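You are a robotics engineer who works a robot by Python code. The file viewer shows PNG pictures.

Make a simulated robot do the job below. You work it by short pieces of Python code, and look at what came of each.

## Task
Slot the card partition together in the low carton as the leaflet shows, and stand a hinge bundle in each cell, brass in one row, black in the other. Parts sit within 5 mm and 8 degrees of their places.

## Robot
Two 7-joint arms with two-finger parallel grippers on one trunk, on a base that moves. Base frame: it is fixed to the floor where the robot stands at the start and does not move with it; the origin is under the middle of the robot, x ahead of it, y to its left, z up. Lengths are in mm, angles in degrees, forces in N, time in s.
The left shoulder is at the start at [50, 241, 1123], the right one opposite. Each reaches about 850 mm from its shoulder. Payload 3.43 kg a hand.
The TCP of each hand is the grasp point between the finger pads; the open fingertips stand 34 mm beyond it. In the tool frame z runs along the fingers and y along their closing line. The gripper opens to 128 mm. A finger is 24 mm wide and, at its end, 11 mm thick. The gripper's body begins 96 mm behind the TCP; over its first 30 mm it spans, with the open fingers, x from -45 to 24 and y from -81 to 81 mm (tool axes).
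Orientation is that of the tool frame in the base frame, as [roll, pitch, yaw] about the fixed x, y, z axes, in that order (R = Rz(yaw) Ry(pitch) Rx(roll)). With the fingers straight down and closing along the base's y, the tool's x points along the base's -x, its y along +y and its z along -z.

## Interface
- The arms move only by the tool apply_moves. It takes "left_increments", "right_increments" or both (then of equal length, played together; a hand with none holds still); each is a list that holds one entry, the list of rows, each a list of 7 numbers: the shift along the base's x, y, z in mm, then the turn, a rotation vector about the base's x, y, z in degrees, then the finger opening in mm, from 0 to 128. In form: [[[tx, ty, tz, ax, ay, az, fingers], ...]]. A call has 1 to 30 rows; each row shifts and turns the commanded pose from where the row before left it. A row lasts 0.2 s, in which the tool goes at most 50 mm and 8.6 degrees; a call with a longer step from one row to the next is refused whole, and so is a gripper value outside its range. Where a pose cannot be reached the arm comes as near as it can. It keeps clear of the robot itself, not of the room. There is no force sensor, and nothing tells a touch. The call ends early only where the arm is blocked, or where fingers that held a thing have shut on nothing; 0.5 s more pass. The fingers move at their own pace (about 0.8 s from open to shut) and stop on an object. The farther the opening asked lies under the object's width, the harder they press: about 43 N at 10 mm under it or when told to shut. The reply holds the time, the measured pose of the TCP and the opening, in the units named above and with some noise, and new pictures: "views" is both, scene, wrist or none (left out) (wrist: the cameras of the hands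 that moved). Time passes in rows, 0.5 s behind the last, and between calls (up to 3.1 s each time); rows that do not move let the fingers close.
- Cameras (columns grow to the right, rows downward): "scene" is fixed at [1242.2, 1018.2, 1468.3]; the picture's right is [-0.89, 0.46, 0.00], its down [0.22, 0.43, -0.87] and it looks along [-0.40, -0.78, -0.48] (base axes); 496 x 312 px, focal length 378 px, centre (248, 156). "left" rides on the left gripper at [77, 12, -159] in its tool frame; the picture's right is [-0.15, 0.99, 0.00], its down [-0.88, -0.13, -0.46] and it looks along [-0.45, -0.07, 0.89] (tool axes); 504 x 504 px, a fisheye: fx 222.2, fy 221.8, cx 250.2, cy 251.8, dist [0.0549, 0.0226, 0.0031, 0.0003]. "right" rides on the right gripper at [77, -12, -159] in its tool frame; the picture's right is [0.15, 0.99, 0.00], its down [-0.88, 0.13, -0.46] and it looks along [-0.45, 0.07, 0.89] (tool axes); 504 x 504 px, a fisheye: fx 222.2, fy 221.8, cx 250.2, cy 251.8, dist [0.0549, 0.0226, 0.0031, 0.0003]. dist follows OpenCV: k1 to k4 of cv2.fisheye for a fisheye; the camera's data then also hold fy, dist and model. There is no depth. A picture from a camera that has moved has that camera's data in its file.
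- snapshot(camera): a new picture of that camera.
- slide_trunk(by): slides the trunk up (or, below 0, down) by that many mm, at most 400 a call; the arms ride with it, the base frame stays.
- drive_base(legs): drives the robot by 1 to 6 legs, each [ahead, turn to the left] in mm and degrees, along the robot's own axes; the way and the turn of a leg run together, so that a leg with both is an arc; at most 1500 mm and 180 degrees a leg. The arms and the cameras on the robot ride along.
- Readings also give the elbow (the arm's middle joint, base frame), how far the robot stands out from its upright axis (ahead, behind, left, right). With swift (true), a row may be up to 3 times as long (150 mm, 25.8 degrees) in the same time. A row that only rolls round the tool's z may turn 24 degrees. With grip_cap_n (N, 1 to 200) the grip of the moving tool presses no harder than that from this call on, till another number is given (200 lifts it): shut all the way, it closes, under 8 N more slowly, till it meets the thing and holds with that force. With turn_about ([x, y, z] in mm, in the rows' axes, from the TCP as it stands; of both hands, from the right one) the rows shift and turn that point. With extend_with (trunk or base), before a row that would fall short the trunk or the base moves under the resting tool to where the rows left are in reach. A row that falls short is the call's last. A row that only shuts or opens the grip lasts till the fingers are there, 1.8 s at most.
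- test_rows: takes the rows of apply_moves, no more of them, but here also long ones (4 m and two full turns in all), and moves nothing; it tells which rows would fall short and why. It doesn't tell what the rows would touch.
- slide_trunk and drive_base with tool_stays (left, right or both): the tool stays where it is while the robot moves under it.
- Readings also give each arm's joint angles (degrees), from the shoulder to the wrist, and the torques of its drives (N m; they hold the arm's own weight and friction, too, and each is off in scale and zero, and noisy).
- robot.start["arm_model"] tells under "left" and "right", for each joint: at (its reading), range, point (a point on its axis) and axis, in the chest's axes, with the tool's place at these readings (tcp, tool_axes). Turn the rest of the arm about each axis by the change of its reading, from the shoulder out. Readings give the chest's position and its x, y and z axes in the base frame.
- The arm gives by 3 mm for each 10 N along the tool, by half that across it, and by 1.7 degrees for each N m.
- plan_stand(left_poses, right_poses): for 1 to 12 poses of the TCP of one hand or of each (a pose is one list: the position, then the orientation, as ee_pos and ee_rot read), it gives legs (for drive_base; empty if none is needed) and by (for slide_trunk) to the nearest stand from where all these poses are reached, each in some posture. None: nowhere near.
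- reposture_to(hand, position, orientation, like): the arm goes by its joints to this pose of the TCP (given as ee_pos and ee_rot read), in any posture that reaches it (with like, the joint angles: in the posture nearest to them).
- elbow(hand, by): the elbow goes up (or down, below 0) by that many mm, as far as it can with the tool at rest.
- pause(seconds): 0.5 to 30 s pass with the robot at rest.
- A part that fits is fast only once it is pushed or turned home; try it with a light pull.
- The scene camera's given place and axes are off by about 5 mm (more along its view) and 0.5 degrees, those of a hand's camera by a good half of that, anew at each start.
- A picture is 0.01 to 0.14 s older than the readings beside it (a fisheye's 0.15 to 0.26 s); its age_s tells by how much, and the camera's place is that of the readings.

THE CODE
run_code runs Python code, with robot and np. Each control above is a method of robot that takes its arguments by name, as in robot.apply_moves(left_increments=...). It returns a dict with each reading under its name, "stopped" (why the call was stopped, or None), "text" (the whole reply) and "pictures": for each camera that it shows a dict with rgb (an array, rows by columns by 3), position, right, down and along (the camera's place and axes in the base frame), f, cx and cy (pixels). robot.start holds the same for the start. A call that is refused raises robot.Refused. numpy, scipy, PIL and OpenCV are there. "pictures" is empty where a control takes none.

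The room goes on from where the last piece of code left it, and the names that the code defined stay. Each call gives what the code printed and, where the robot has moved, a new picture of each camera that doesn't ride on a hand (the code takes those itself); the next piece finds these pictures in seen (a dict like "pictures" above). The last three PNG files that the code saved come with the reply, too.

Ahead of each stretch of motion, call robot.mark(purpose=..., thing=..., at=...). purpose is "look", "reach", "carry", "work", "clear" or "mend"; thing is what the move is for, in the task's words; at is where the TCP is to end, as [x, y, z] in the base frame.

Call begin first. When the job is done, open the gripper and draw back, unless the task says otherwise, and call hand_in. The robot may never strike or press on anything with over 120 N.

Request:
begin()

```text
The code runs in /workdir/runs/start0.
time: 0.0
left_ee_pos: [384.0, 215.6, 1193.8]
left_ee_rot: [-180.0, 0.0, -180.0]
left_gripper_width: 128.1
left_joint angles: [133.5, 41.7, -91.4, 91.7, -54.4, 115.2, -122.3]
left_joint torques: [10.89, -2.14, 6.93, -1.95, 0.1, 0.01, -0.06]
left_elbow: [227.0, 435.5, 1291.4]
right_ee_pos: [302.3, -33.1, 1208.0]
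right_ee_rot: [179.8, -0.1, 180.0]
right_gripper_width: 128.0
right_joint angles: [125.4, 14.5, -68.9, 90.5, -51.5, 114.9, -88.4]
right_joint torques: [9.73, 3.01, 4.08, -4.45, -0.05, 0.08, -0.22]
right_elbow: [293.5, -300.1, 1302.2]
trunk travel left (down, up): [-294.0, 107.0]
robot x, y, heading: [-1.8, -0.9, -0.1]
stands out: [431.0, 280.0, 495.0, 366.0]
chest position: [-0.6, -0.0, 1122.8]
chest axes: [[1.0, 0.0, 0.0], [0.0, 1.0, 0.0], [0.0, 0.0, 1.0]]
at 0 s; pictures: scene
```

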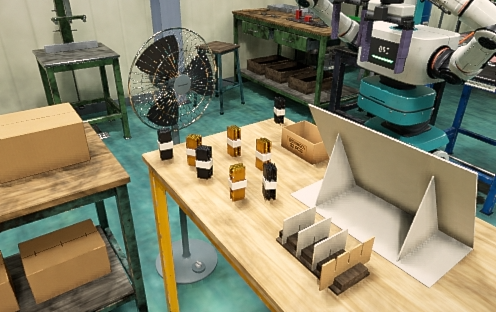

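```python
from PIL import Image
import cv2, json
print(robot.start.keys())
print(robot.start['text'])
print(robot.start['arm_model'])
def save(p,name,s=2):
    im=Image.fromarray(p['rgb']); im=im.resize((im.width*s,im.height*s),Image.LANCZOS); im.save(name)
P={}
for c in ['scene','left','right']:
    r=robot.snapshot(camera=c)
    p=r['pictures'][c]; P[c]=p
    print({k:v for k,v in p.items() if k!='rgb'})
    save(p,c+'.png',3 if c=='scene' else 2)
```

```text
dict_keys(['stopped', 'text', 'time', 'left_ee_pos', 'left_ee_rot', 'left_gripper_width', 'left_joint angles', 'left_joint torques', 'left_elbow', 'right_ee_pos', 'right_ee_rot', 'right_gripper_width', 'right_joint angles', 'right_joint torques', 'right_elbow', 'trunk travel left (down, up)', 'robot x, y, heading', 'stands out', 'chest position', 'chest axes', 'pictures', 'arm_model'])
time: 0.0
left_ee_pos: [384.0, 215.6, 1193.8]
left_ee_rot: [-180.0, 0.0, -180.0]
left_gripper_width: 128.1
left_joint angles: [133.5, 41.7, -91.4, 91.7, -54.4, 115.2, -122.3]
left_joint torques: [10.89, -2.14, 6.93, -1.95, 0.1, 0.01, -0.06]
left_elbow: [227.0, 435.5, 1291.4]
right_ee_pos: [302.3, -33.1, 1208.0]
right_ee_rot: [179.8, -0.1, 180.0]
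right_gripper_width: 128.0
right_joint angles: [125.4, 14.5, -68.9, 90.5, -51.5, 114.9, -88.4]
right_joint torques: [9.73, 3.01, 4.08, -4.45, -0.05, 0.08, -0.22]
right_elbow: [293.5, -300.1, 1302.2]
trunk travel left (down, up): [-294.0, 107.0]
robot x, y, heading: [-1.8, -0.9, -0.1]
stands out: [431.0, 280.0, 495.0, 366.0]
chest position: [-0.6, -0.0, 1122.8]
chest axes: [[1.0, 0.0, 0.0], [0.0, 1.0, 0.0], [0.0, 0.0, 1.0]]
{'left': {'at': [133.51, 41.72, -91.4, 91.66, -54.43, 115.16, -122.28], 'range': [[-66.0, 170.0], [-23.0, 147.0], [-147.0, 147.0], [2.0, 144.0], [-164.0, 164.0], [-115.0, 115.0], [-172.0, 172.0]], 'point': [[50.0, 176.7, 0.0], [50.0, 241.1, 0.0], [100.3, 303.0, 47.8], [227.8, 432.5, 168.1], [285.3, 371.9, 219.5], [383.9, 215.9, 306.2], [383.9, 215.8, 251.2]], 'axis': [[0.0, -1.0, 0.0], [-0.6885, 0.0, 0.7252], [-0.5413, -0.6655, -0.5139], [0.6765, 0.0182, -0.7362], [-0.4834, 0.7652, -0.4253], [0.8454, 0.5341, 0.0], [0.0, 0.0001, 1.0]], 'slides': [False, False, False, False, False, False, False], 'tcp': [383.9, 215.8, 70.2], 'tool_axes': [[-1.0, -0.0001, 0.0], [-0.0001, 1.0, -0.0001], [0.0, -0.0001, -1.0]]}, 'right': {'at': [125.39, 14.53, -68.94, 90.53, -51.5, 114.91, -88.44], 'range': [[-66.0, 170.0], [-23.0, 147.0], [-147.0, 147.0], [2.0, 144.0], [-164.0, 164.0], [-115.0, 115.0], [-172.0, 172.0]], 'point': [[50.0, -176.8, 0.0], [50.0, -241.2, 0.0], [123.4, -264.5, 52.1], [294.3, -300.8, 182.4], [307.7, -218.8, 234.3], [302.7, -34.0, 320.7], [302.7, -33.9, 265.7]], 'axis': [[0.0, -1.0, 0.0], [0.5792, 0.0, -0.8152], [0.7891, -0.2509, 0.5607], [-0.614, -0.3479, 0.7085], [-0.0247, 0.9056, 0.4234], [-0.9996, -0.0268, -0.0009], [0.0008, 0.0024, -1.0]], 'slides': [False, False, False, False, False, False, False], 'tcp': [302.9, -33.4, 84.7], 'tool_axes': [[-1.0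, 0.0003, -0.0008], [0.0003, 1.0, 0.0024], [0.0008, 0.0024, -1.0]]}}
{'position': array([1242.2, 1018.2, 1468.3]), 'right': array([-0.8865,  0.4628,  0.    ]), 'down': array([ 0.2242,  0.4295, -0.8748]), 'along': array([-0.4048, -0.7755, -0.4845]), 'f': 378.5, 'cx': 248.0, 'cy': 156.0, 'age_s': 0.085}
{'position': array([ 308.2,  226.5, 1351.6]), 'right': array([ 0.1474,  0.989 , -0.0012]), 'down': array([ 0.8801, -0.1306,  0.4564]), 'along': array([ 0.4513, -0.0683, -0.8898]), 'f': 222.2, 'cx': 250.2, 'cy': 251.8, 'fy': 221.8, 'dist': array([0.0549, 0.0226, 0.0031, 0.0003]), 'model': 'fisheye', 'age_s': 0.215}
{'position': array([ 223.7,  -45.8, 1366.2]), 'right': array([-0.1463,  0.9893,  0.0032]), 'down': array([0.8812, 0.1287, 0.4548]), 'along': array([ 0.4496,  0.0694, -0.8905]), 'f': 222.2, 'cx': 250.2, 'cy': 251.8, 'fy': 221.8, 'dist': array([0.0549, 0.0226, 0.0031, 0.0003]), 'model': 'fisheye', 'age_s': 0.186}
at 0 s; pictures: scene.png, left.png, right.png
```

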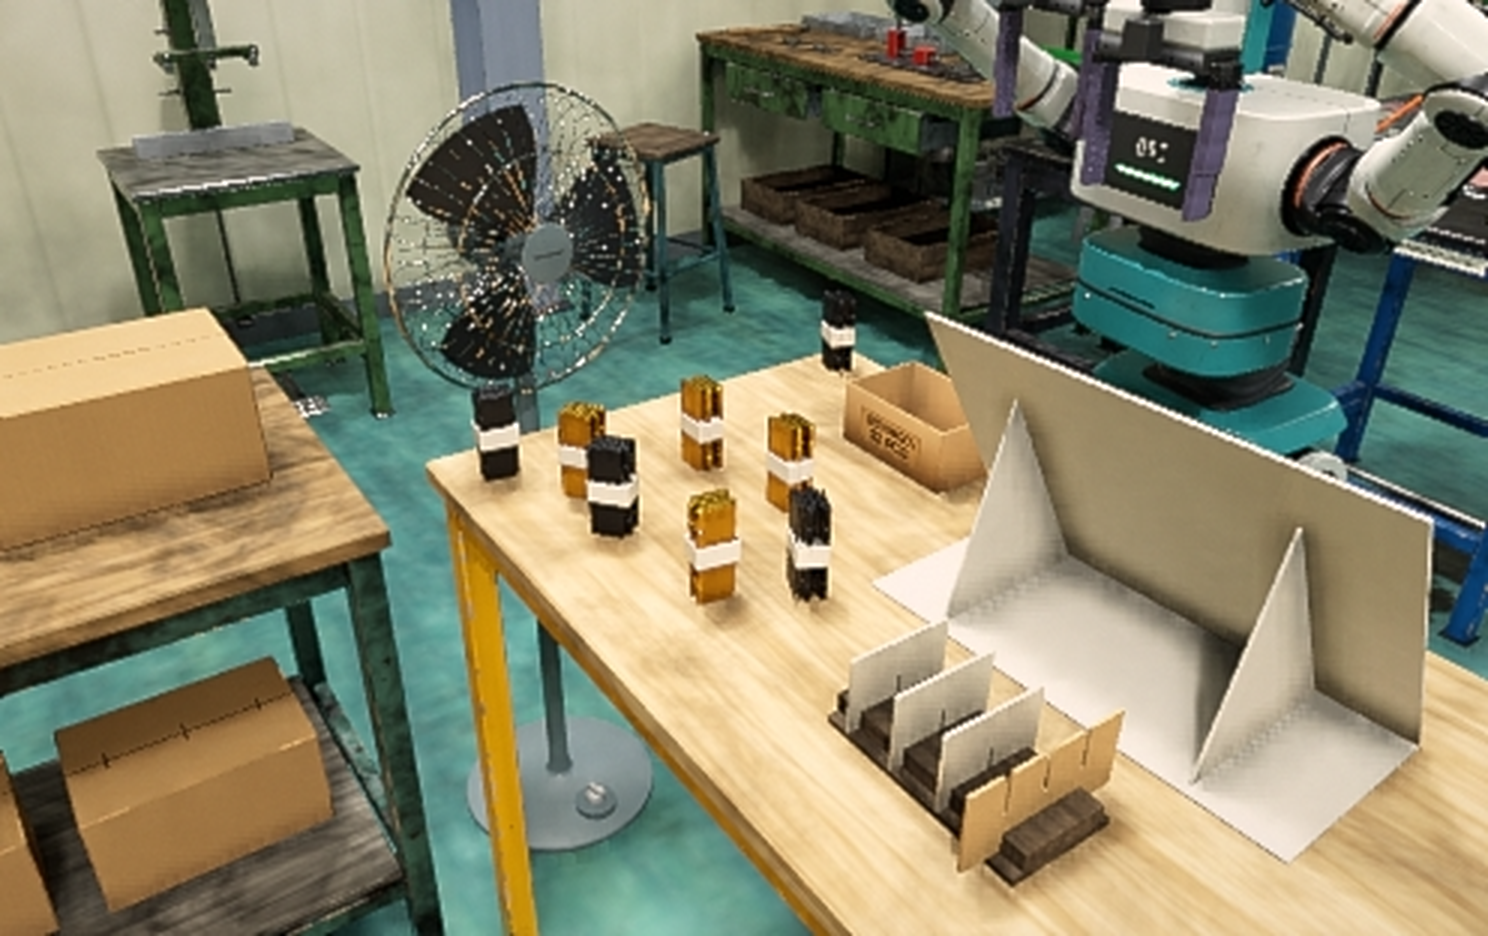

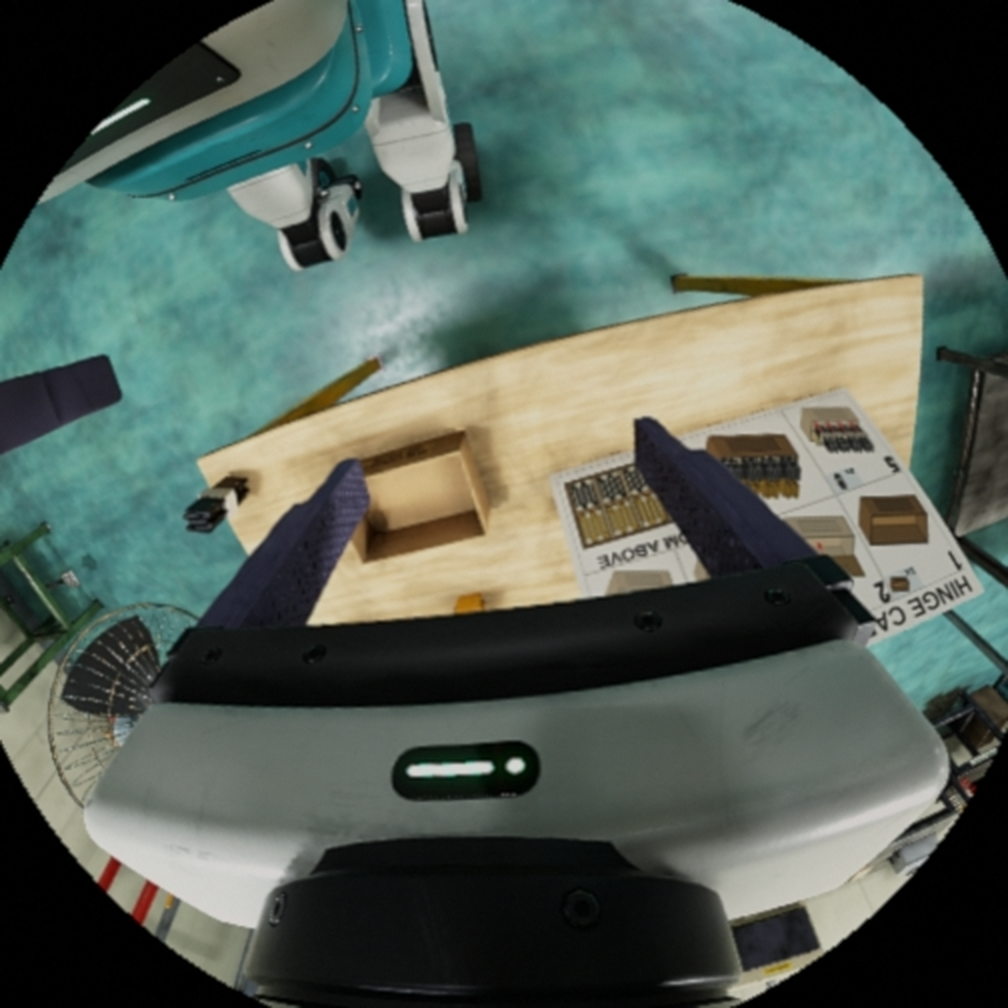

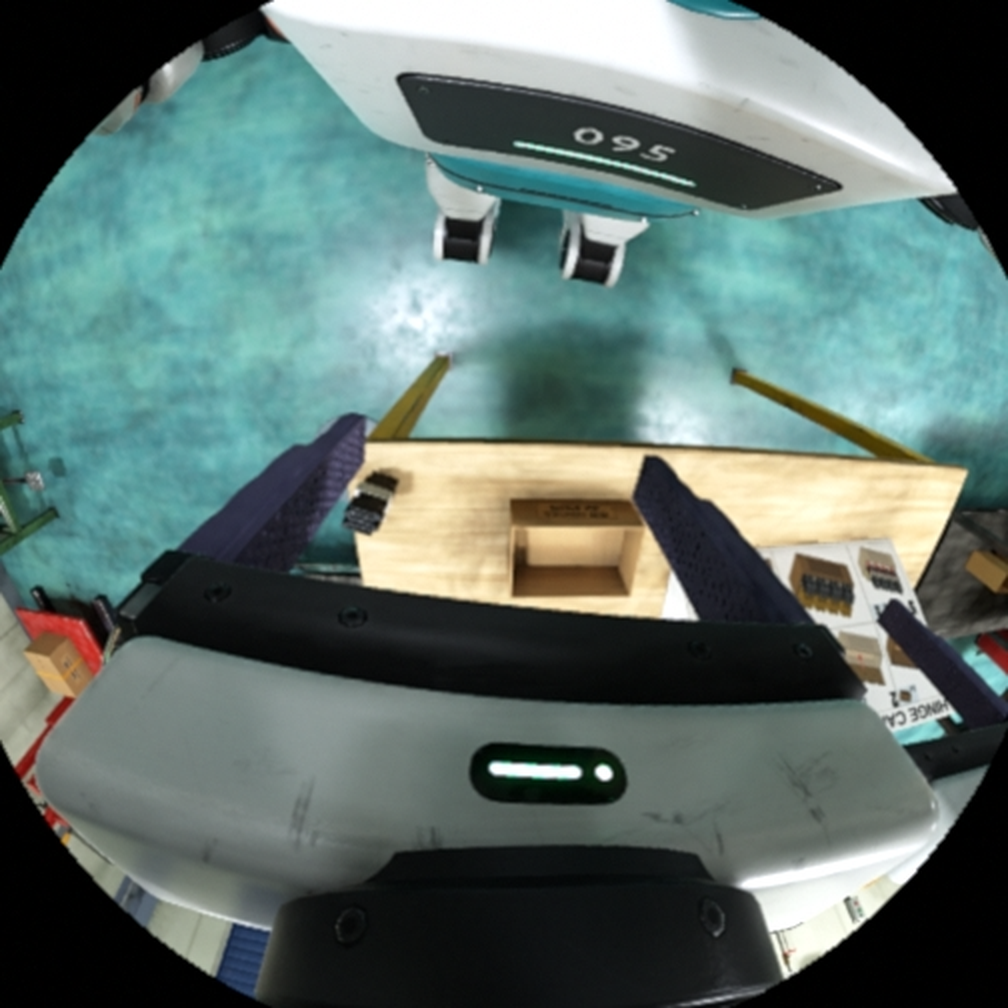

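```python
from scipy.spatial.transform import Rotation as Rot
from scipy.optimize import least_squares
def axes(p):
    A=np.array([p['right'],p['down'],p['along']],float)
    u,s,vt=np.linalg.svd(A); return u@vt
def ray(p,u,v):
    A=axes(p)
    if p.get('model')=='fisheye':
        x=(u-p['cx'])/p['f']; y=(v-p['cy'])/p['fy']; rd=np.hypot(x,y); th=rd; k=p['dist']
        for _ in range(20):
            f=th*(1+k[0]*th**2+k[1]*th**4+k[2]*th**6+k[3]*th**8)-rd
            df=1+3*k[0]*th**2+5*k[1]*th**4+7*k[2]*th**6+9*k[3]*th**8
            th-=f/df
        d=np.array([np.sin(th)*x/max(rd,1e-9),np.sin(th)*y/max(rd,1e-9),np.cos(th)])
    else:
        d=np.array([(u-p['cx'])/p['f'],(v-p['cy'])/p['f'],1.]); d/=np.linalg.norm(d)
    return np.array(p['position'],float),A.T@d
def proj(p,X):
    X=np.asarray(X,float); A=axes(p); c=(X-np.array(p['position']))@A.T
    if p.get('model')=='fisheye':
        r=np.hypot(c[...,0],c[...,1]); th=np.arctan2(r,c[...,2]); k=p['dist']
        rd=th*(1+k[0]*th**2+k[1]*th**4+k[2]*th**6+k[3]*th**8); r=np.maximum(r,1e-9)
        return np.stack([p['cx']+p['f']*rd*c[...,0]/r,p['cy']+p['fy']*rd*c[...,1]/r],-1)
    return np.stack([p['cx']+p['f']*c[...,0]/c[...,2],p['cy']+p['f']*c[...,1]/c[...,2]],-1)
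def onz(p,u,v,z):
    o,d=ray(p,u,v); return o+d*(z-o[2])/d[2]
def tri(obs):
    M=np.zeros((3,3)); b=np.zeros(3); R=[]
    for p,u,v in obs:
        o,d=ray(p,u,v); Q=np.eye(3)-np.outer(d,d); M+=Q; b+=Q@o; R.append((o,Q))
    X=np.linalg.solve(M,b); return X,[round(float(np.linalg.norm(Q@(X-o))),1) for o,Q in R]
def s2p(u,v,s): return (u+0.5)/s-0.5,(v+0.5)/s-0.5
def plane_view(p,o,ex,ey,w,h,res):
    # image with col along ex, row along ey
    a=np.arange(int(w/res))*res; b=np.arange(int(h/res))*res
    X=np.array(o,float)+a[None,:,None]*np.array(ex,float)+b[:,None,None]*np.array(ey,float)
    uv=proj(p,X).astype(np.float32)
    return cv2.remap(p['rgb'],uv[...,0],uv[...,1],cv2.INTER_CUBIC)
def crop(p,u0,v0,u1,v1,s,name):
    im=Image.fromarray(p['rgb'][v0:v1,u0:u1]).resize(((u1-u0)*s,(v1-v0)*s),Image.BICUBIC); im.save(name)
np.set_printoptions(precision=1,suppress=True)
S,L,Rr=P['scene'],P['left'],P['right']
print('table corner near right',tri([(L,*s2p(197,460,2)),(Rr,*s2p(367,439,2))]))
print('table corner near left',tri([(L,*s2p(921,275,2)),(Rr,*s2p(967,467,2))]))
print('carton far right top',tri([(L,*s2p(362,563,2)),(Rr,*s2p(510,596,2)),(S,*s2p(846,380,3))]))
print('carton far left top',tri([(L,*s2p(487,534,2)),(Rr,*s2p(632,595,2)),(S,*s2p(946,434,3))]))
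print('carton near right top',tri([(Rr,*s2p(511,523,2)),(S,*s2p(915,362,3))]))
print('carton near left top',tri([(L,*s2p(463,447,2)),(Rr,*s2p(644,525,2))]))
print('leaflet top left',tri([(L,*s2p(972,605,2)),(S,*s2p(1432,520,3))]))
crop(S,140,80,350,220,7,'a.png'); crop(S,260,190,400,305,10,'b.png'); crop(L,260,180,500,330,6,'c.png')
```

```text
table corner near right (array([ 413.8, -176.8,  888.8]), [9.9, 9.9])
table corner near left (array([301.9, 802.9, 838. ]), [6.1, 6.1])
carton far right top (array([581.8,  15.8, 921.3]), [0.7, 5.6, 5.7])
carton far left top (array([559.9, 174.7, 921.5]), [2.7, 5.3, 2.9])
carton near right top (array([476.4,   1.5, 918. ]), [4.4, 4.4])
carton near left top (array([456.2, 164.2, 914.9]), [1.4, 1.4])
leaflet top left (array([ 620.4,  692.4, 1112. ]), [8.1, 8.1])
at 0 s; pictures: a.png, b.png, c.png
```

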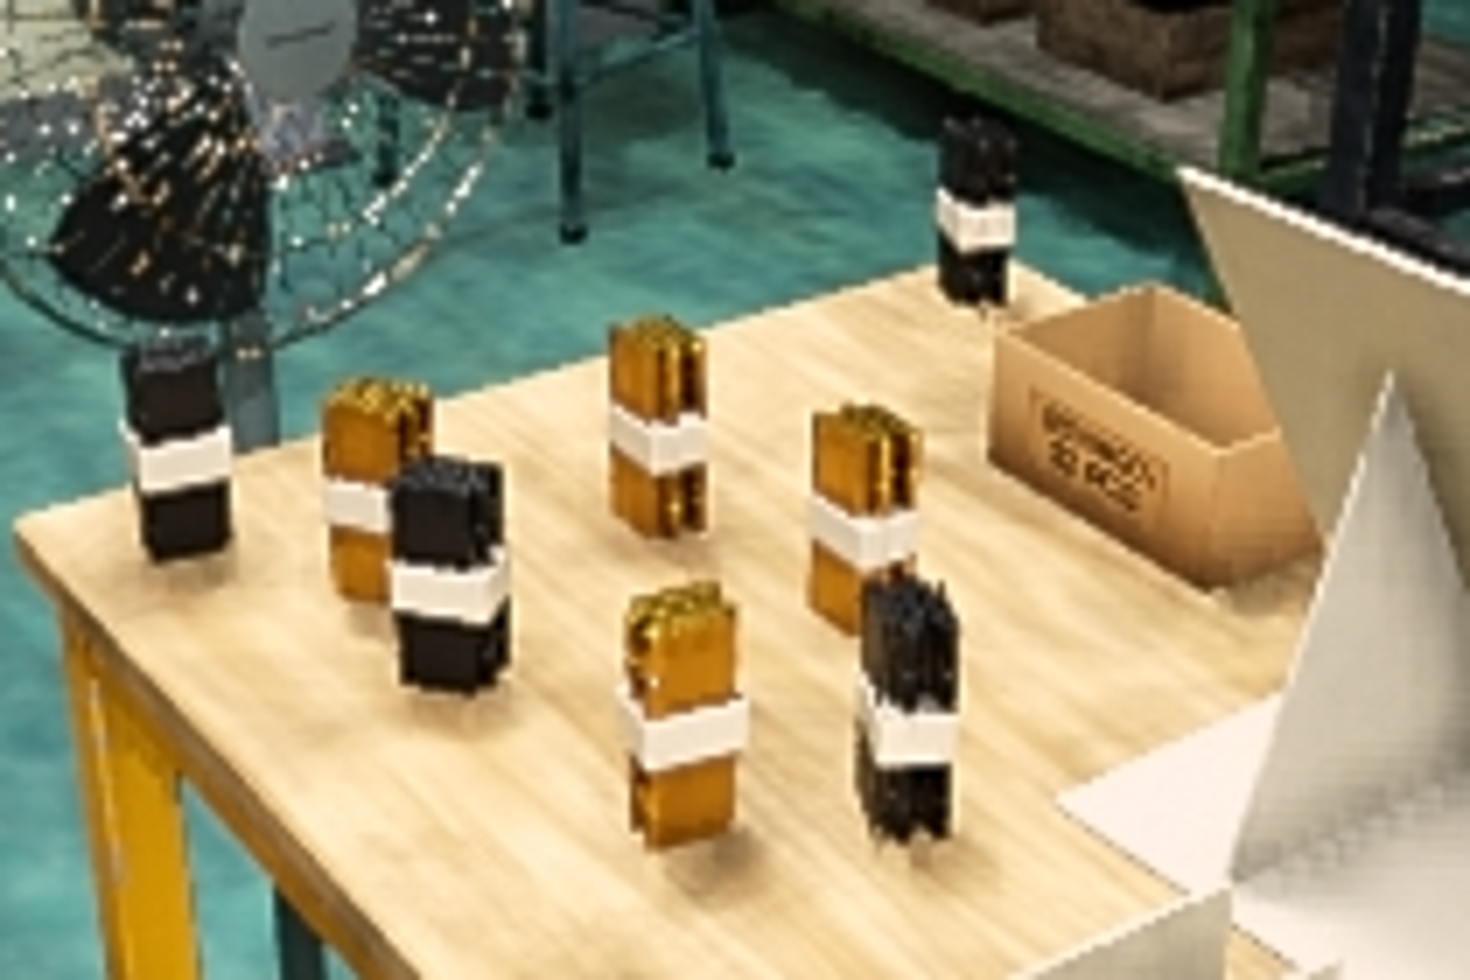

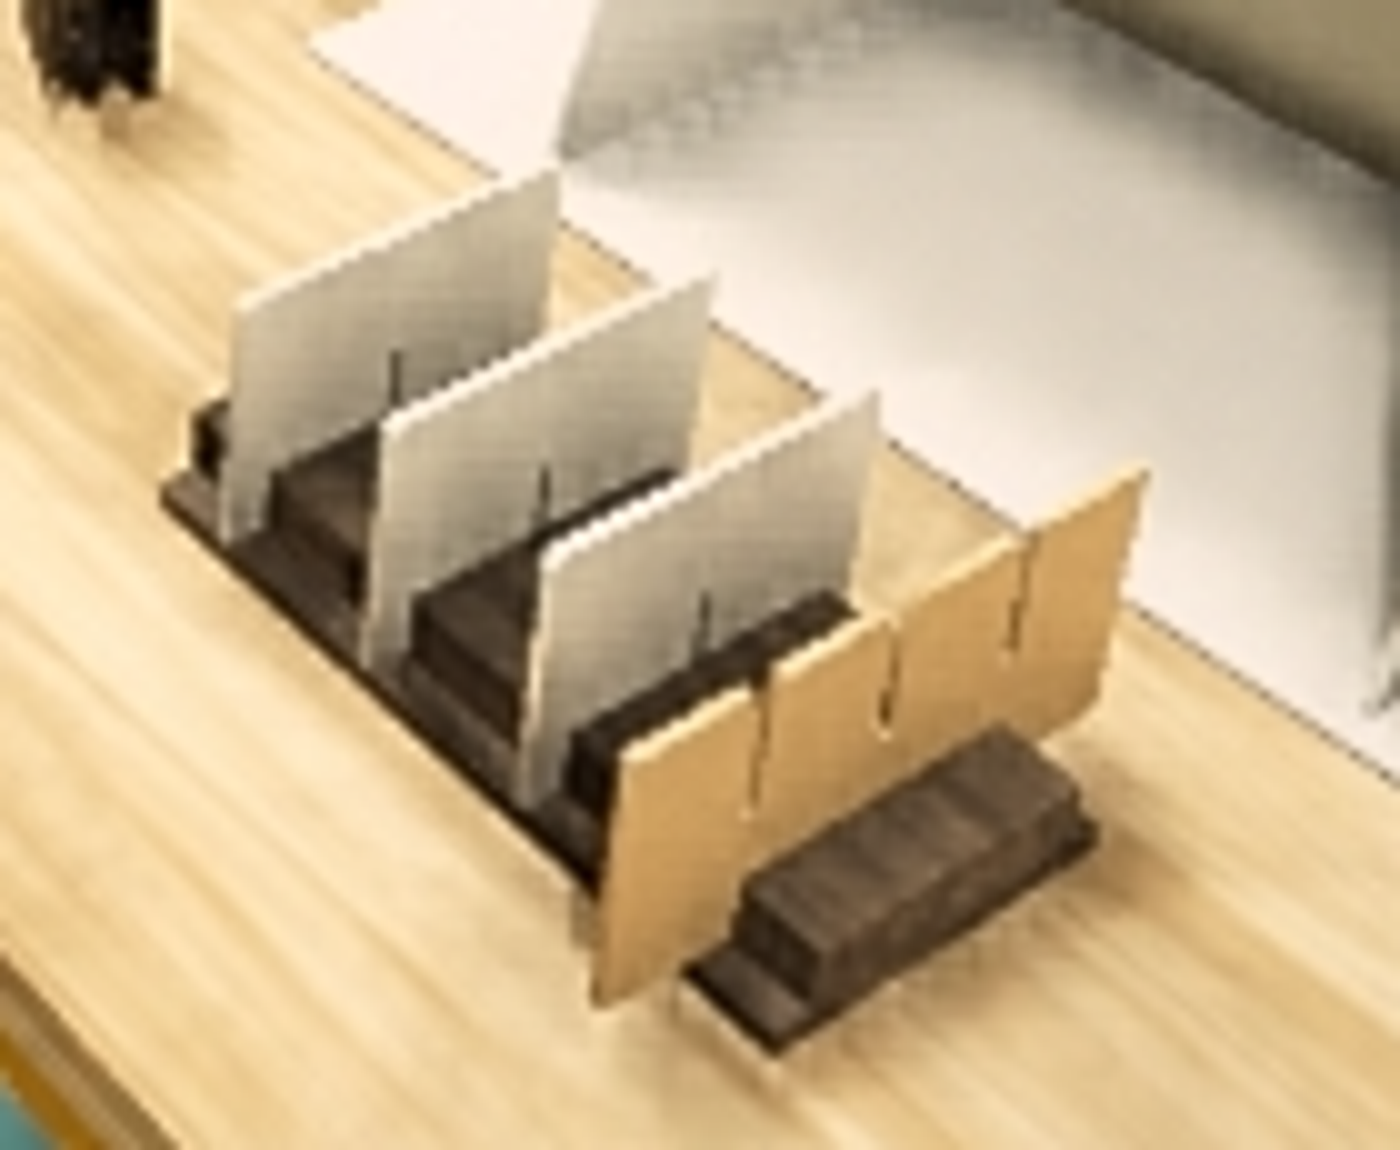

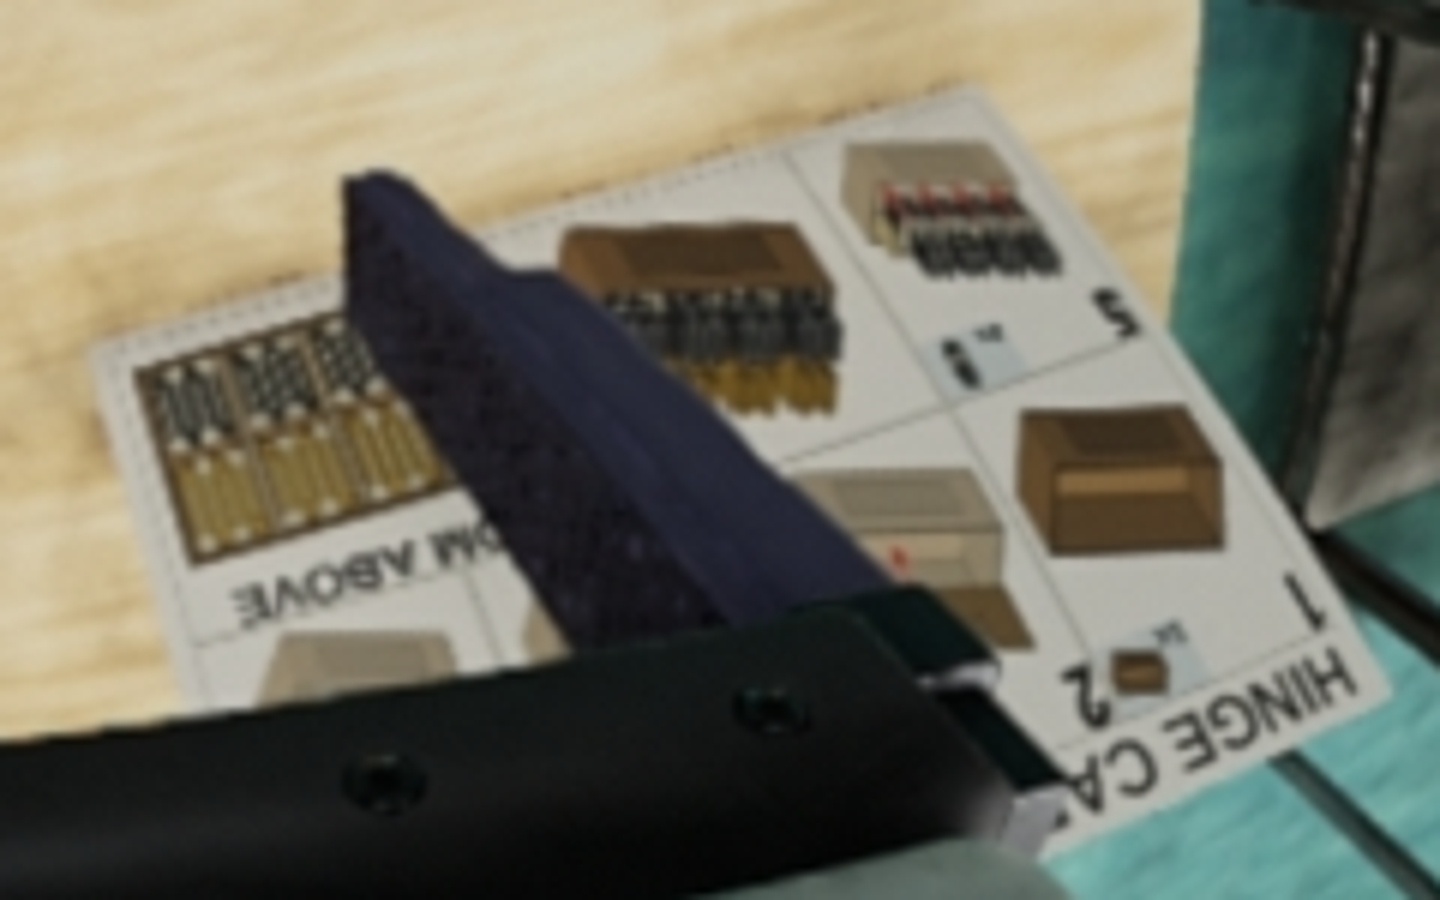

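```python
def c2p(u,v,u0,v0,s): return u0+(u+.5)/s-.5, v0+(v+.5)/s-.5
A=lambda u,v:c2p(u,v,140,80,7); B=lambda u,v:c2p(u,v,260,190,10); C=lambda u,v:c2p(u,v,260,180,6)
def vert(p,uv,xy):
    o,d=ray(p,*uv); t=((np.array(xy[:2])-o[:2])@d[:2])/(d[:2]@d[:2]); return o+t*d
print('carton bottom', vert(S,A(988,458),[581.8,15.8]),vert(S,A(1215,590),[560,174.7]))
print('leaflet bottom left',tri([(S,*s2p(1418,745,3)),(L,*C(985,85))]))
for zt in [850]:
    for n,uv in dict(k1=(187,550),b1=(372,592),k2=(452,682),b2=(660,525),b3=(862,622),b4=(682,833),k3=(905,828),k4=(974,298)).items():
        print(n,onz(S,*A(*uv),zt))
    for n,uv in dict(tc1=A(15,525),tc2=A(1000,250),base1=A(1055,803),base2=s2p(1290,861,3),base3=s2p(1418,745,3),rack1=B(160,500),rack2=B(775,1055),rack3=B(1100,835),edge=s2p(850,932,3)).items():
        print(n,onz(S,*uv,zt))
    for n,uv in dict(l1=B(598,1005),l2=B(1095,715),s1=B(225,545),s2=B(367,672),s3=B(525,808)).items():
        print(n,onz(S,*uv,zt+5))
    print('leaf bottom',onz(L,*C(985,85),zt),onz(L,*C(88,345),zt))
    print('table',onz(L,*s2p(197,460,2),zt),onz(Rr,*s2p(367,439,2),zt),onz(L,*s2p(921,275,2),zt),onz(Rr,*s2p(967,467,2),zt))
print(vert(S,B(625,755),onz(S,*B(598,1005),855)),vert(S,B(550,555),onz(S,*B(525,808),855)))
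print(vert(S,A(682,605),onz(S,*A(682,833),850)))
for z in (1080,1100,1120): print(onz(S,*A(1180,170),z),onz(S,*s2p(1432,520,3),z))
ims=[plane_view(p,[1100,900,850],[0,-1,0],[-1,0,0],1250,900,2) for p in (S,L,Rr)]
Image.fromarray(np.vstack(ims)).save('a.png')
```

```text
carton bottom [586.3  12.8 851.3] [562.1 173.  849.8]
leaflet bottom left (array([460.4, 667.5, 849.3]), [3.8, 3.8])
k1 [974.2 -84.6 850. ]
b1 [909.9  -6.1 850. ]
k2 [906.2  84.1 850. ]
b2 [763.5  -2.5 850. ]
b3 [721.8 122.6 850. ]
b4 [866.9 232.6 850. ]
k3 [786.  270.9 850. ]
k4 [ 486.1 -163.4  850. ]
tc1 [1040.8 -147.3  850. ]
tc2 [ 435.2 -216.5  850. ]
base1 [723. 284. 850.]
base2 [650.3 699.7 850. ]
base3 [465.5 666.3 850. ]
rack1 [859.1 427.8 850. ]
rack2 [834.8 627.8 850. ]
rack3 [734.3 613.6 850. ]
edge [951.6 608.4 850. ]
l1 [861.9 604.2 855. ]
l2 [714.2 589.6 855. ]
s1 [856.7 453.1 855. ]
s2 [850.5 503.4 855. ]
s3 [843.2 553.4 855. ]
leaf bottom [458.3 670.8 850. ] [530.9 252.6 850. ]
table [ 433.4 -216.3  850. ] [ 418.  -184.3  850. ] [307.5 786.  850. ] [294.8 788.  850. ]
[862.7 603.5 924.1] [843.8 553.  926.8]
[865.5 233.2 955.9]
[ 627.1  206.2 1080. ] [ 552.   665.2 1080. ]
[ 658.8  248.  1100. ] [ 587.5  683.3 1100. ]
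[ 690.5  289.9 1120. ] [ 623.1  701.5 1120. ]
at 0 s; pictures: a.png
```

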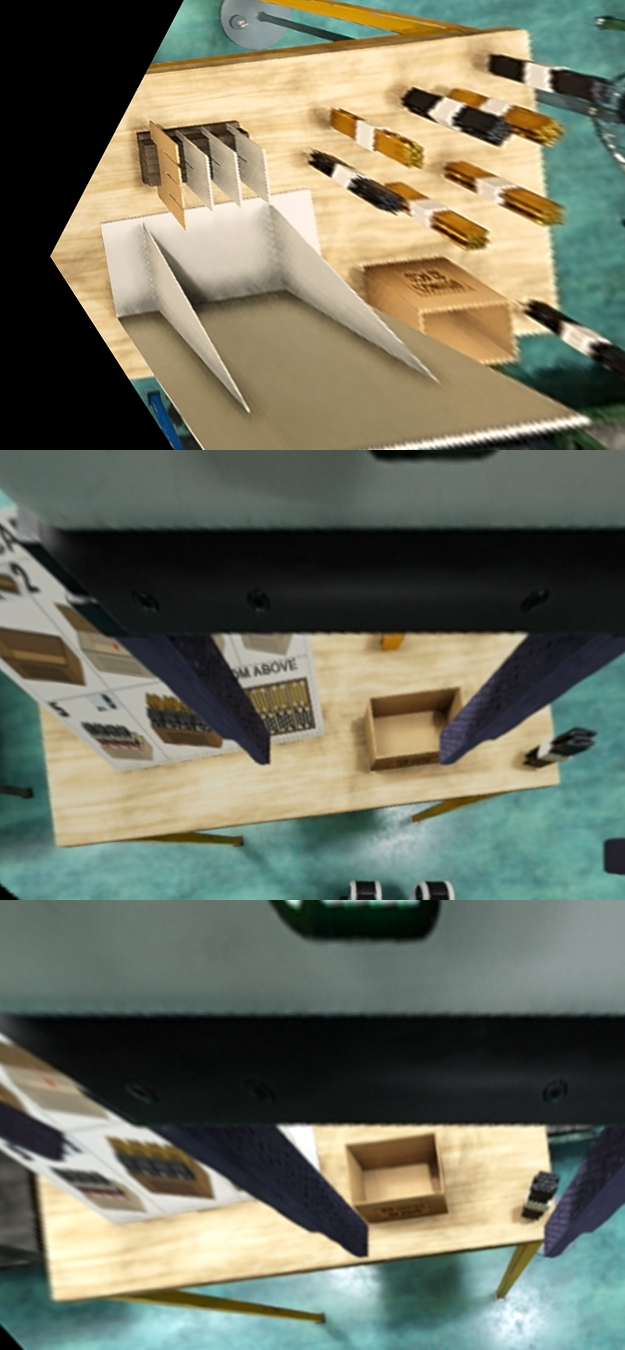

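```python
crop(S,340,0,496,180,7,'a.png')
def pin_view(p,look,up,fov=70,n=900):
    z=np.array(look,float); z/=np.linalg.norm(z); x=np.cross(z,np.array(up,float)); x/=np.linalg.norm(x); y=np.cross(z,x)
    f=n/2/np.tan(np.radians(fov/2)); a=(np.arange(n)-n/2)/f
    X=np.array(p['position'])+100*(z+a[None,:,None]*x+a[:,None,None]*y)
    uv=proj(p,X).astype(np.float32)
    return dict(rgb=cv2.remap(p['rgb'],uv[...,0],uv[...,1],cv2.INTER_CUBIC),position=p['position'],right=x,down=y,along=z,f=f,cx=n/2,cy=n/2)
crop(L,0,0,260,150,5,'b.png'); crop(Rr,120,0,480,160,4,'c.png')
for uv in [(462,263),(590,285)]: print(onz(Rr,*s2p(*uv,2),60))
for uv in [(305,268),(437,240),(480,160)]: print(onz(L,*s2p(*uv,2),60))
print('legs',onz(Rr,*s2p(445,357,2),0),onz(Rr,*s2p(735,375,2),0),onz(L,*s2p(378,362,2),0),onz(L,*s2p(675,283,2),0))
print(robot.plan_stand(left_poses=[[788,597,940,180,0,187],[805,447,940,180,0,187],[520,88,940,180,0,187]])['text'])
print(robot.plan_stand(right_poses=[[974,-85,960,180,0,187],[520,88,960,180,0,187]])['text'])
```

```text
[ 157.5 -159.9   60. ]
[161.1 202.6  60. ]
[ 129.4 -314.6   60. ]
[139.   74.7  60. ]
[-58.6 223.7  60. ]
legs [ 440.1 -181.2    0. ] [328.4 753.9   0. ] [ 453.  -177.8    0. ] [335.8 745.6   0. ]
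legs: [[0.0, 63.4], [335.4, 0.0], [0.0, -93.4]]
by: 0.0
legs: [[0.0, -54.5], [645.2, 0.0], [0.0, 144.5]]
by: 100.0
at 0 s; pictures: scene, a.png, b.png, c.png
```

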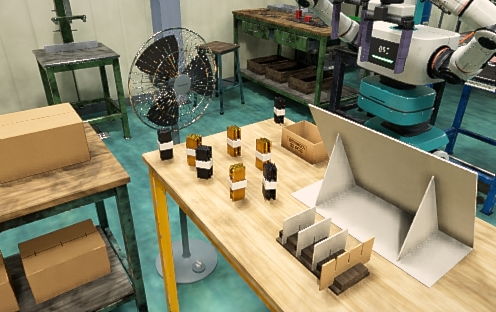

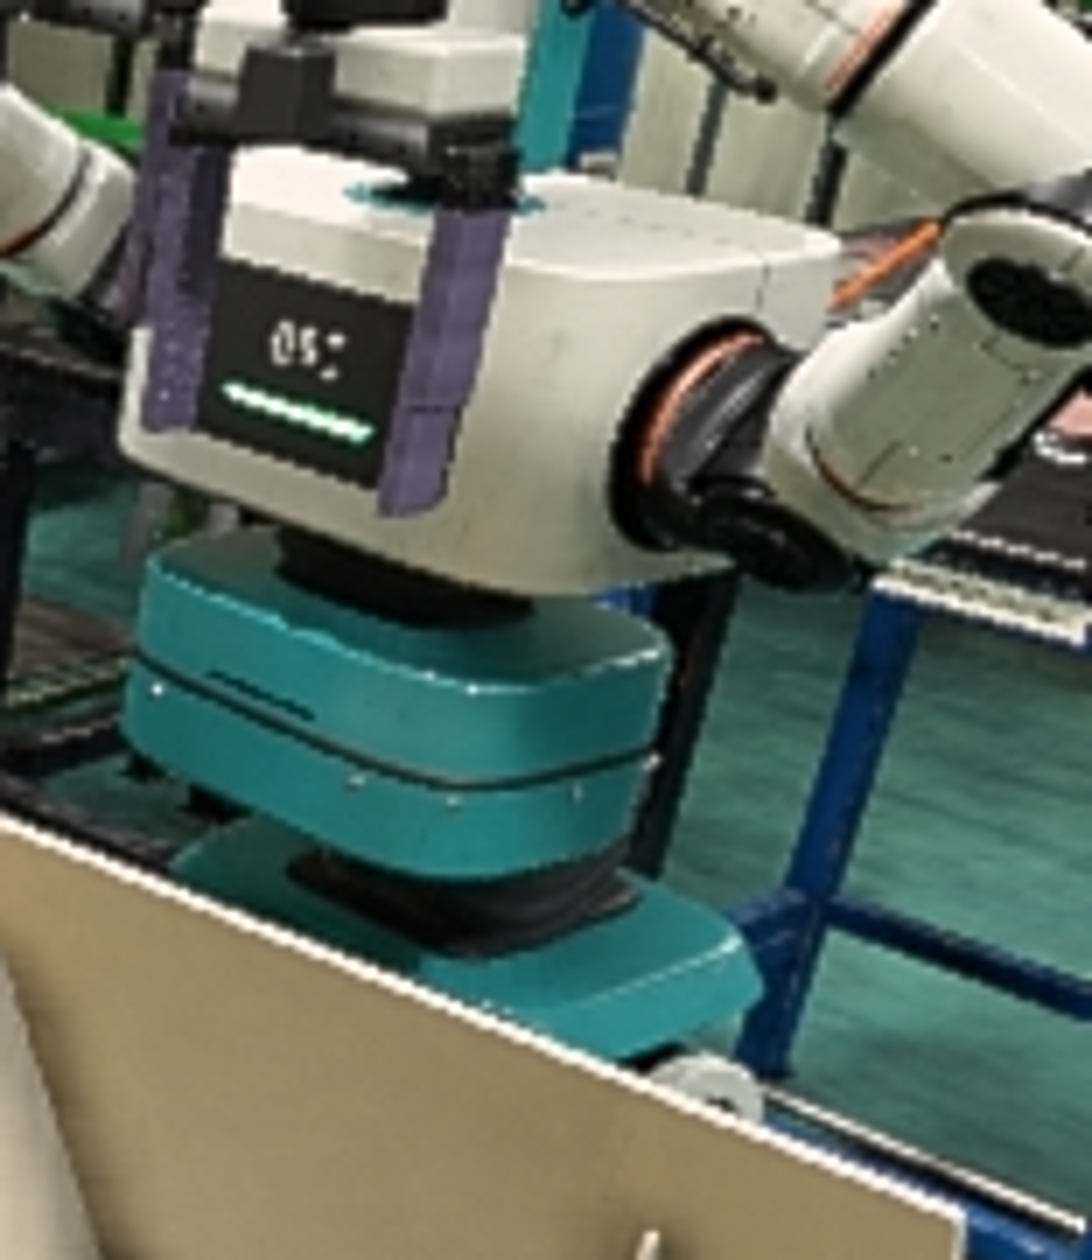

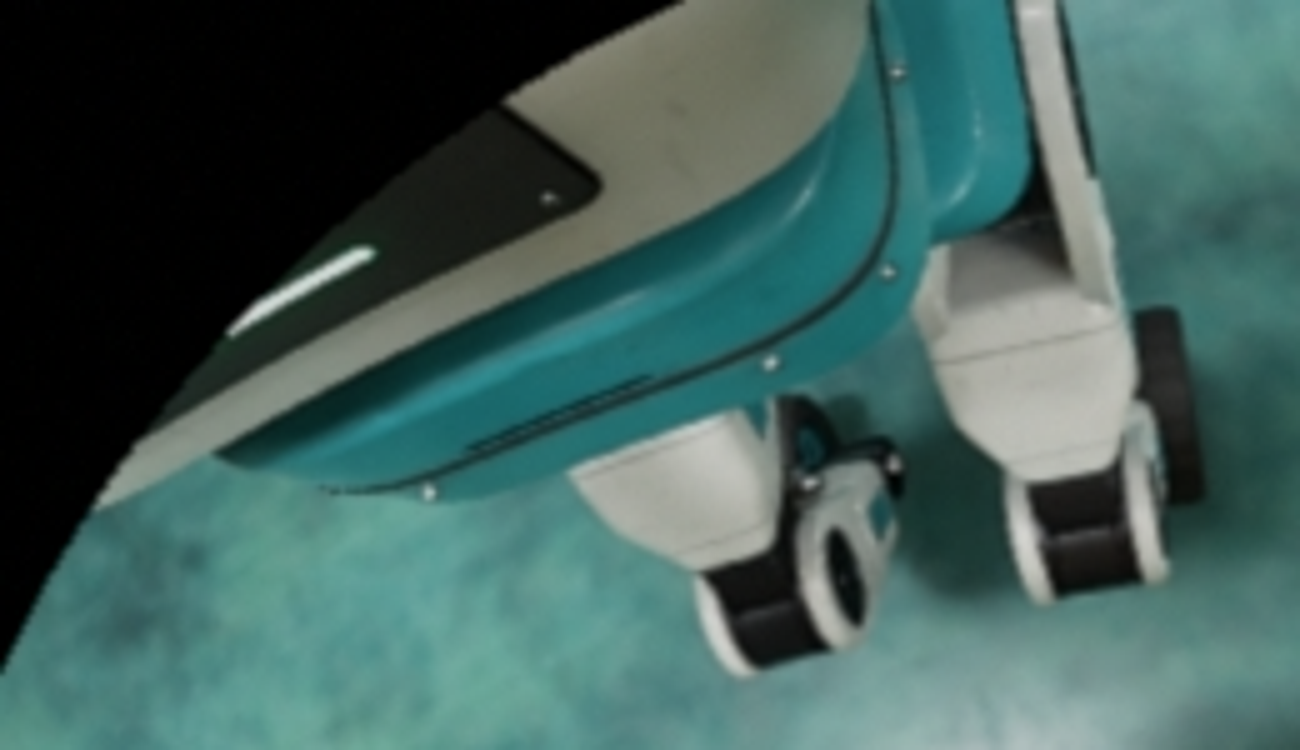

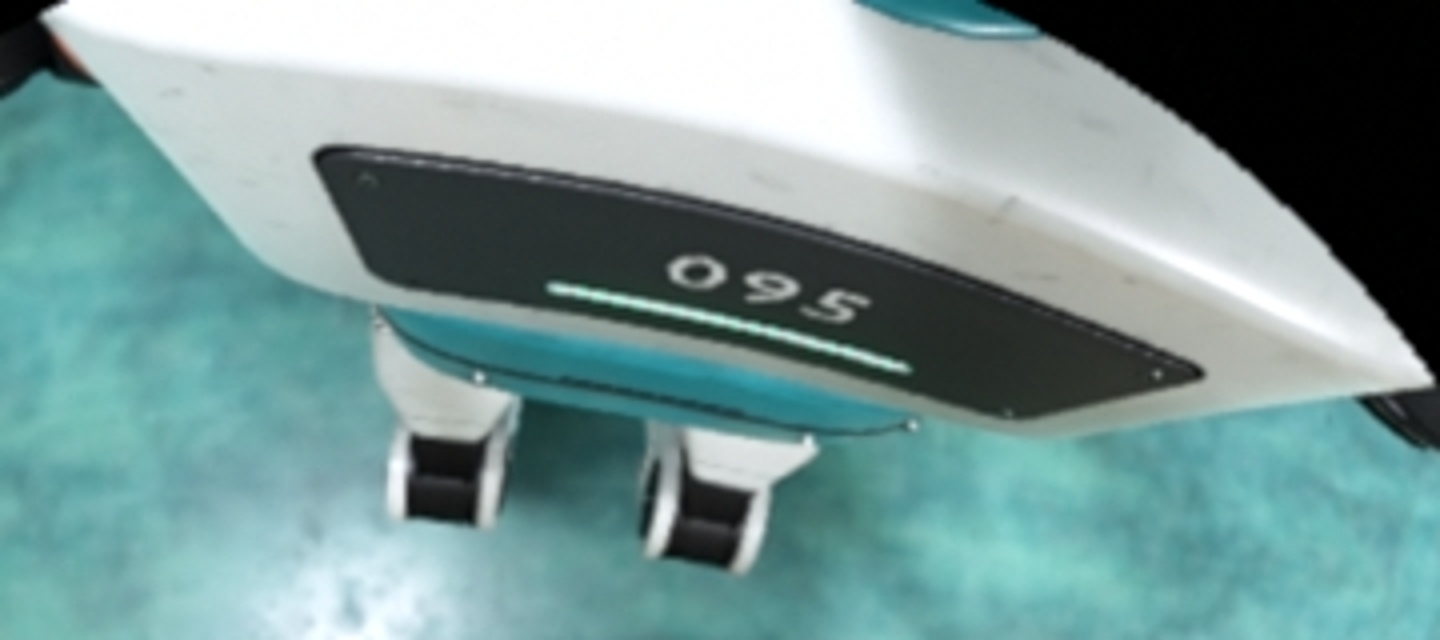

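```python
a=lambda u,v:c2p(u,v,340,0,7); b=lambda u,v:c2p(u,v,0,0,5); c=lambda u,v:c2p(u,v,120,0,4)
print(tri([(S,*a(157,688)),(L,*b(430,492)),(Rr,*c(480,378))]))
print(tri([(S,*a(355,780)),(L,*b(770,362)),(Rr,*c(808,440))]))
print(tri([(S,*a(453,802)),(L,*b(888,271)),(Rr,*c(912,426))]))
print(tri([(S,*a(578,793)),(L,*b(898,72))]))
print('screen',tri([(S,*a(370,432)),(L,*b(372,252)),(Rr,*c(908,370))]))
print('knee r',tri([(L,*b(795,655)),(Rr,*c(442,520))]))
print('knee l',tri([(L,*b(1100,592)),(Rr,*c(697,563))]))
for y in (150,180,200):
    o,d=ray(S,*a(735,930)); print(o+d*(y-o[1])/d[1]); o,d=ray(S,*a(520,1025)); print(o+d*(y-o[1])/d[1])
for z in (720,760): print(onz(L,*b(935,243),z),onz(L,*b(1025,190),z))
```

```text
(array([132.4, -81.1, 920.4]), [3.0, 2.0, 4.6])
(array([132.4,  74.8, 919.4]), [3.5, 2.4, 5.4])
(array([112.1, 124.5, 921. ]), [3.8, 1.7, 5.1])
(array([ 32.4, 136.6, 913.4]), [0.8, 0.8])
screen (array([ 144.5,   48.9, 1105.6]), [2.0, 3.2, 4.4])
knee r (array([ 171.7, -132.4,  420.8]), [2.3, 2.3])
knee l (array([176.8, 125.8, 430.1]), [5.0, 5.0])
[-116.2  150.   803.9]
[ 54.2 150.  782.5]
[-69.3 180.  826.8]
[ 95.2 180.  806.1]
[-38.  200.  842.1]
[122.6 200.  821.9]
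[ 13.  102.1 720. ] [ -4.7 153.3 720. ]
[ 31.7 109.9 760. ] [ 15.1 158.  760. ]
at 0 s; pictures: none, as the robot has not moved
```

```python
AM=robot.start['arm_model']
def fk(h,q):
    m=AM[h]; R=np.eye(3); t=np.zeros(3); pts=[]
    for i in range(7):
        p=np.array(m['point'][i]); ax=np.array(m['axis'][i]); ax=ax/np.linalg.norm(ax)
        pts.append(R@p+t)
        Ri=Rot.from_rotvec(ax*np.radians(q[i]-m['at'][i])).as_matrix()
        t=R@(p-Ri@p)+t; R=R@Ri
    return R@np.array(m['tcp'])+t, R@np.array(m['tool_axes']).T, pts
def RPY(r): return Rot.from_euler('xyz',r,degrees=True).as_matrix()
def Rz(a): return Rot.from_euler('z',a,degrees=True).as_matrix()
def ik(h,pos,R,q0=None,w=0.02):
    m=AM[h]; lo,hi=np.array(m['range']).T
    q0=np.clip(np.array(m['at'] if q0 is None else q0,float),lo+.5,hi-.5)
    def f(q):
        p,Rq,_=fk(h,q); return np.r_[p-pos,3*np.degrees(Rot.from_matrix(Rq@R.T).as_rotvec()),w*(q-q0)]
    s=least_squares(f,q0,bounds=(lo,hi)); return s.x,np.linalg.norm(s.fun[:6])
T=Rz(7.2)
for st in [(240,110,0),(260,80,0)]:
    print('stand',st, T@np.array([st[0],st[1],0]))
    ch=np.array([st[0],st[1],1225]); Rc=Rz(st[2])
    for h,n,p,yaws in [('left','long',(856,494,940),(180,0)),('left','short',(831,344,940),(180,0)),('left','carton',(527,22,940),(180,90,270,0)),('right','carton',(527,22,970),(180,90,270,0)),('right','k1',(956,-206,970),(180,)),('right','b1',(902,-120,970),(180,90,270,0)),('right','k2',(909,-30,970),(180,)),('left','b4',(889,122,970),(180,)),('right','k4',(462,-223,970),(180,90,270,0))]:
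        for y in yaws:
            q,e=ik(h,Rc.T@(np.array(p)-ch),Rc.T@RPY([180,0,y])); print(h,n,y,q,round(e,1),'elbow',Rc@fk(h,q)[2][3]+ch)
```

```text
stand (240, 110, 0) [224.3 139.2   0. ]
left long 180 [  85.9   34.9  -92.3   42.5  -89.2   84.  -172. ] 2.0 elbow [ 554.9  512.2 1205.1]
left long 0 [  94.6   32.1 -118.2   40.7  -67.5   76.7    4.9] 0.0 elbow [ 561.8  501.  1237.6]
left short 180 [  94.    28.4 -108.4   62.1  -78.9   77.2 -148.2] 0.0 elbow [ 571.4  482.1 1238.5]
left short 0 [ 101.1   25.4 -123.6   62.1  -66.4   70.3   29.6] 0.0 elbow [ 574.   468.8 1269.6]
left carton 180 [  97.6   -5.4 -104.7  103.6  -86.    73.3  -72.5] 0.0 elbow [ 594.7  302.4 1260.6]
left carton 90 [  96.1   -5.1 -103.5  103.7  -87.3   75.  -162.4] 0.0 elbow [ 595.8  304.4 1252.9]
left carton 270 [ 102.5   -6.9 -108.3  103.6  -81.9   68.1   16.9] 0.0 elbow [ 589.6  295.1 1285.2]
left carton 0 [ 132.6  -23.  -128.4  103.6  -42.5   37.5   87.1] 0.1 elbow [ 504.   215.6 1404.9]
right carton 180 [ 91.1  31.4 -95.3 132.4 -92.5  85.9 -78.9] 0.0 elbow [ 565.1 -275.4 1228.2]
right carton 90 [ 89.4  31.4 -93.7 132.4 -93.1  87.4  11.1] 0.0 elbow [ 564.9 -275.8 1220.6]
right carton 270 [  92.2   31.2  -96.3  132.4  -92.1   84.9 -168.8] 0.0 elbow [ 565.3 -274.9 1233.4]
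right carton 0 [ 86.6  31.5 -91.1 132.4 -94.1  89.8 100.9] 0.0 elbow [ 564.2 -276.2 1208.4]
right k1 180 [  88.6   15.8  -93.8   20.5  -89.9   77.7 -172. ] 38.6 elbow [ 593.7 -196.1 1216.1]
right b1 180 [  88.8    5.7  -95.2   13.7  -85.2   87.3 -172. ] 1.2 elbow [ 600.4 -141.8 1216.8]
right b1 90 [ 88.9   3.5 -99.1   9.3 -81.2  87.3 -84.3] 0.7 elbow [ 600.5 -130.2 1216.1]
right b1 270 [ 116.2   22.3 -147.    91.6 -110.    34.8 -172. ] 120.1 elbow [ 558.6 -238.5 1338.4]
right b1 0 [ 88.9   3.  -99.6   8.3 -80.6  87.3   5.2] 0.7 elbow [ 600.5 -127.7 1215.7]
right k2 180 [  88.8   -5.5  -99.     7.7  -81.5   85.1 -166.8] 9.5 elbow [ 596.5  -81.7 1215.4]
left b4 180 [  89.3  -17.4 -107.7    7.6  -73.1   82.2 -155.3] 17.9 elbow [ 580.1  240.4 1215.2]
right k4 180 [  86.8   97.6  -92.7  144.   -89.7   87.6 -133.7] 18.2 elbow [ 269.  -441.1 1225.2]
right k4 90 [ 86.8  97.6 -92.6 144.  -89.7  87.6 -43.7] 18.3 elbow [ 269.2 -441.2 1225.2]
right k4 270 [ 127.    48.9 -147.   144.   -93.5   74.7 -172. ] 87.0 elbow [ 469.4 -357.7 1339.1]
right k4 0 [ 86.8  97.5 -92.6 144.  -89.7  87.6  46.3] 18.2 elbow [ 269.2 -441.2 1225.2]
stand (260, 80, 0) [247.9 112.    0. ]
left long 180 [  85.9   41.4  -92.4   48.9  -89.4   83.8 -172. ] 2.3 elbow [ 555.   511.2 1206.4]
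left long 0 [  96.7   38.3 -119.6   47.3  -68.3   75.3    4.7] 0.0 elbow [ 563.4  499.8 1244.7]
left short 180 [  95.2   35.2 -109.    69.6  -80.2   76.6 -147.5] 0.0 elbow [ 573.6  484.5 1242.3]
left short 0 [ 102.8   32.1 -123.7   69.6  -69.4   69.5   30.5] 0.0 elbow [ 577.2  471.7 1274.2]
left carton 180 [  96.4   -0.8 -103.9  112.4  -89.3   74.7  -67.7] 0.0 elbow [ 618.3  297.4 1254.9]
left carton 90 [  96.1   -0.7 -103.6  112.4  -89.5   75.  -157.7] 0.0 elbow [ 618.5  297.8 1253.3]
left carton 270 [  97.2   -1.  -104.4  112.4  -88.7   73.9   22.3] 0.0 elbow [ 617.8  296.4 1258.9]
left carton 0 [ 138.9  -23.  -129.9  112.4  -38.6   30.3   86.1] 0.1 elbow [ 503.5  185.9 1427. ]
right carton 180 [ 91.3  23.9 -95.4 132.1 -92.3  85.6 -71.8] 0.0 elbow [ 601.6 -268.3 1229.9]
right carton 90 [ 89.6  24.  -93.9 132.  -93.   87.2  18.2] 0.0 elbow [ 601.4 -268.8 1221.7]
right carton 270 [  92.5   23.8  -96.3  132.   -91.9   84.5 -161.7] 0.0 elbow [ 601.6 -267.8 1235.3]
right carton 0 [ 86.6  24.1 -91.4 132.  -94.1  90.  108. ] 0.0 elbow [ 600.7 -269.4 1207.2]
right k1 180 [  88.5   13.   -92.3   19.2  -89.8   81.6 -172. ] 24.1 elbow [ 616.4 -211.5 1216.1]
right b1 180 [  90.5   13.2  -97.9   35.1  -83.3   85.9 -158.3] 0.0 elbow [ 616.4 -212.3 1225. ]
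right b1 90 [ 91.   13.1 -99.5  35.1 -81.8  85.4 -68.4] 0.0 elbow [ 616.5 -211.9 1226.9]
right b1 270 [ 118.    19.2 -147.    94.  -105.7   35.3 -172. ] 111.8 elbow [ 579.6 -252.7 1349.3]
right b1 0 [  91.7   12.9 -102.1   35.   -79.4   84.7   21.5] 0.0 elbow [ 616.6 -211.  1230. ]
right k2 180 [  88.9   -8.   -98.9    9.   -81.5   87.2 -163.1] 1.3 elbow [ 614.1  -98.5 1215.9]
left b4 180 [  89.7  -14.4 -108.3    9.8  -72.1   86.5 -156.3] 0.8 elbow [ 605.5  225.6 1217.2]
right k4 180 [  73.    91.6  -79.9  144.   -85.8   88.2 -127.9] 36.3 elbow [ 321.6 -471.6 1225.1]
right k4 90 [ 72.8  91.6 -79.7 144.  -85.8  88.2 -37.8] 36.4 elbow [ 321.7 -471.6 1225.1]
right k4 270 [  64.7   59.1  -71.5  144.   -89.4  115.  -172. ] 81.3 elbow [ 471.4 -417.4 1155.7]
right k4 0 [ 72.8  91.6 -79.7 144.  -85.9  88.2  52.2] 36.3 elbow [ 321.8 -471.6 1225.1]
at 0 s; pictures: none, as the robot has not moved
```

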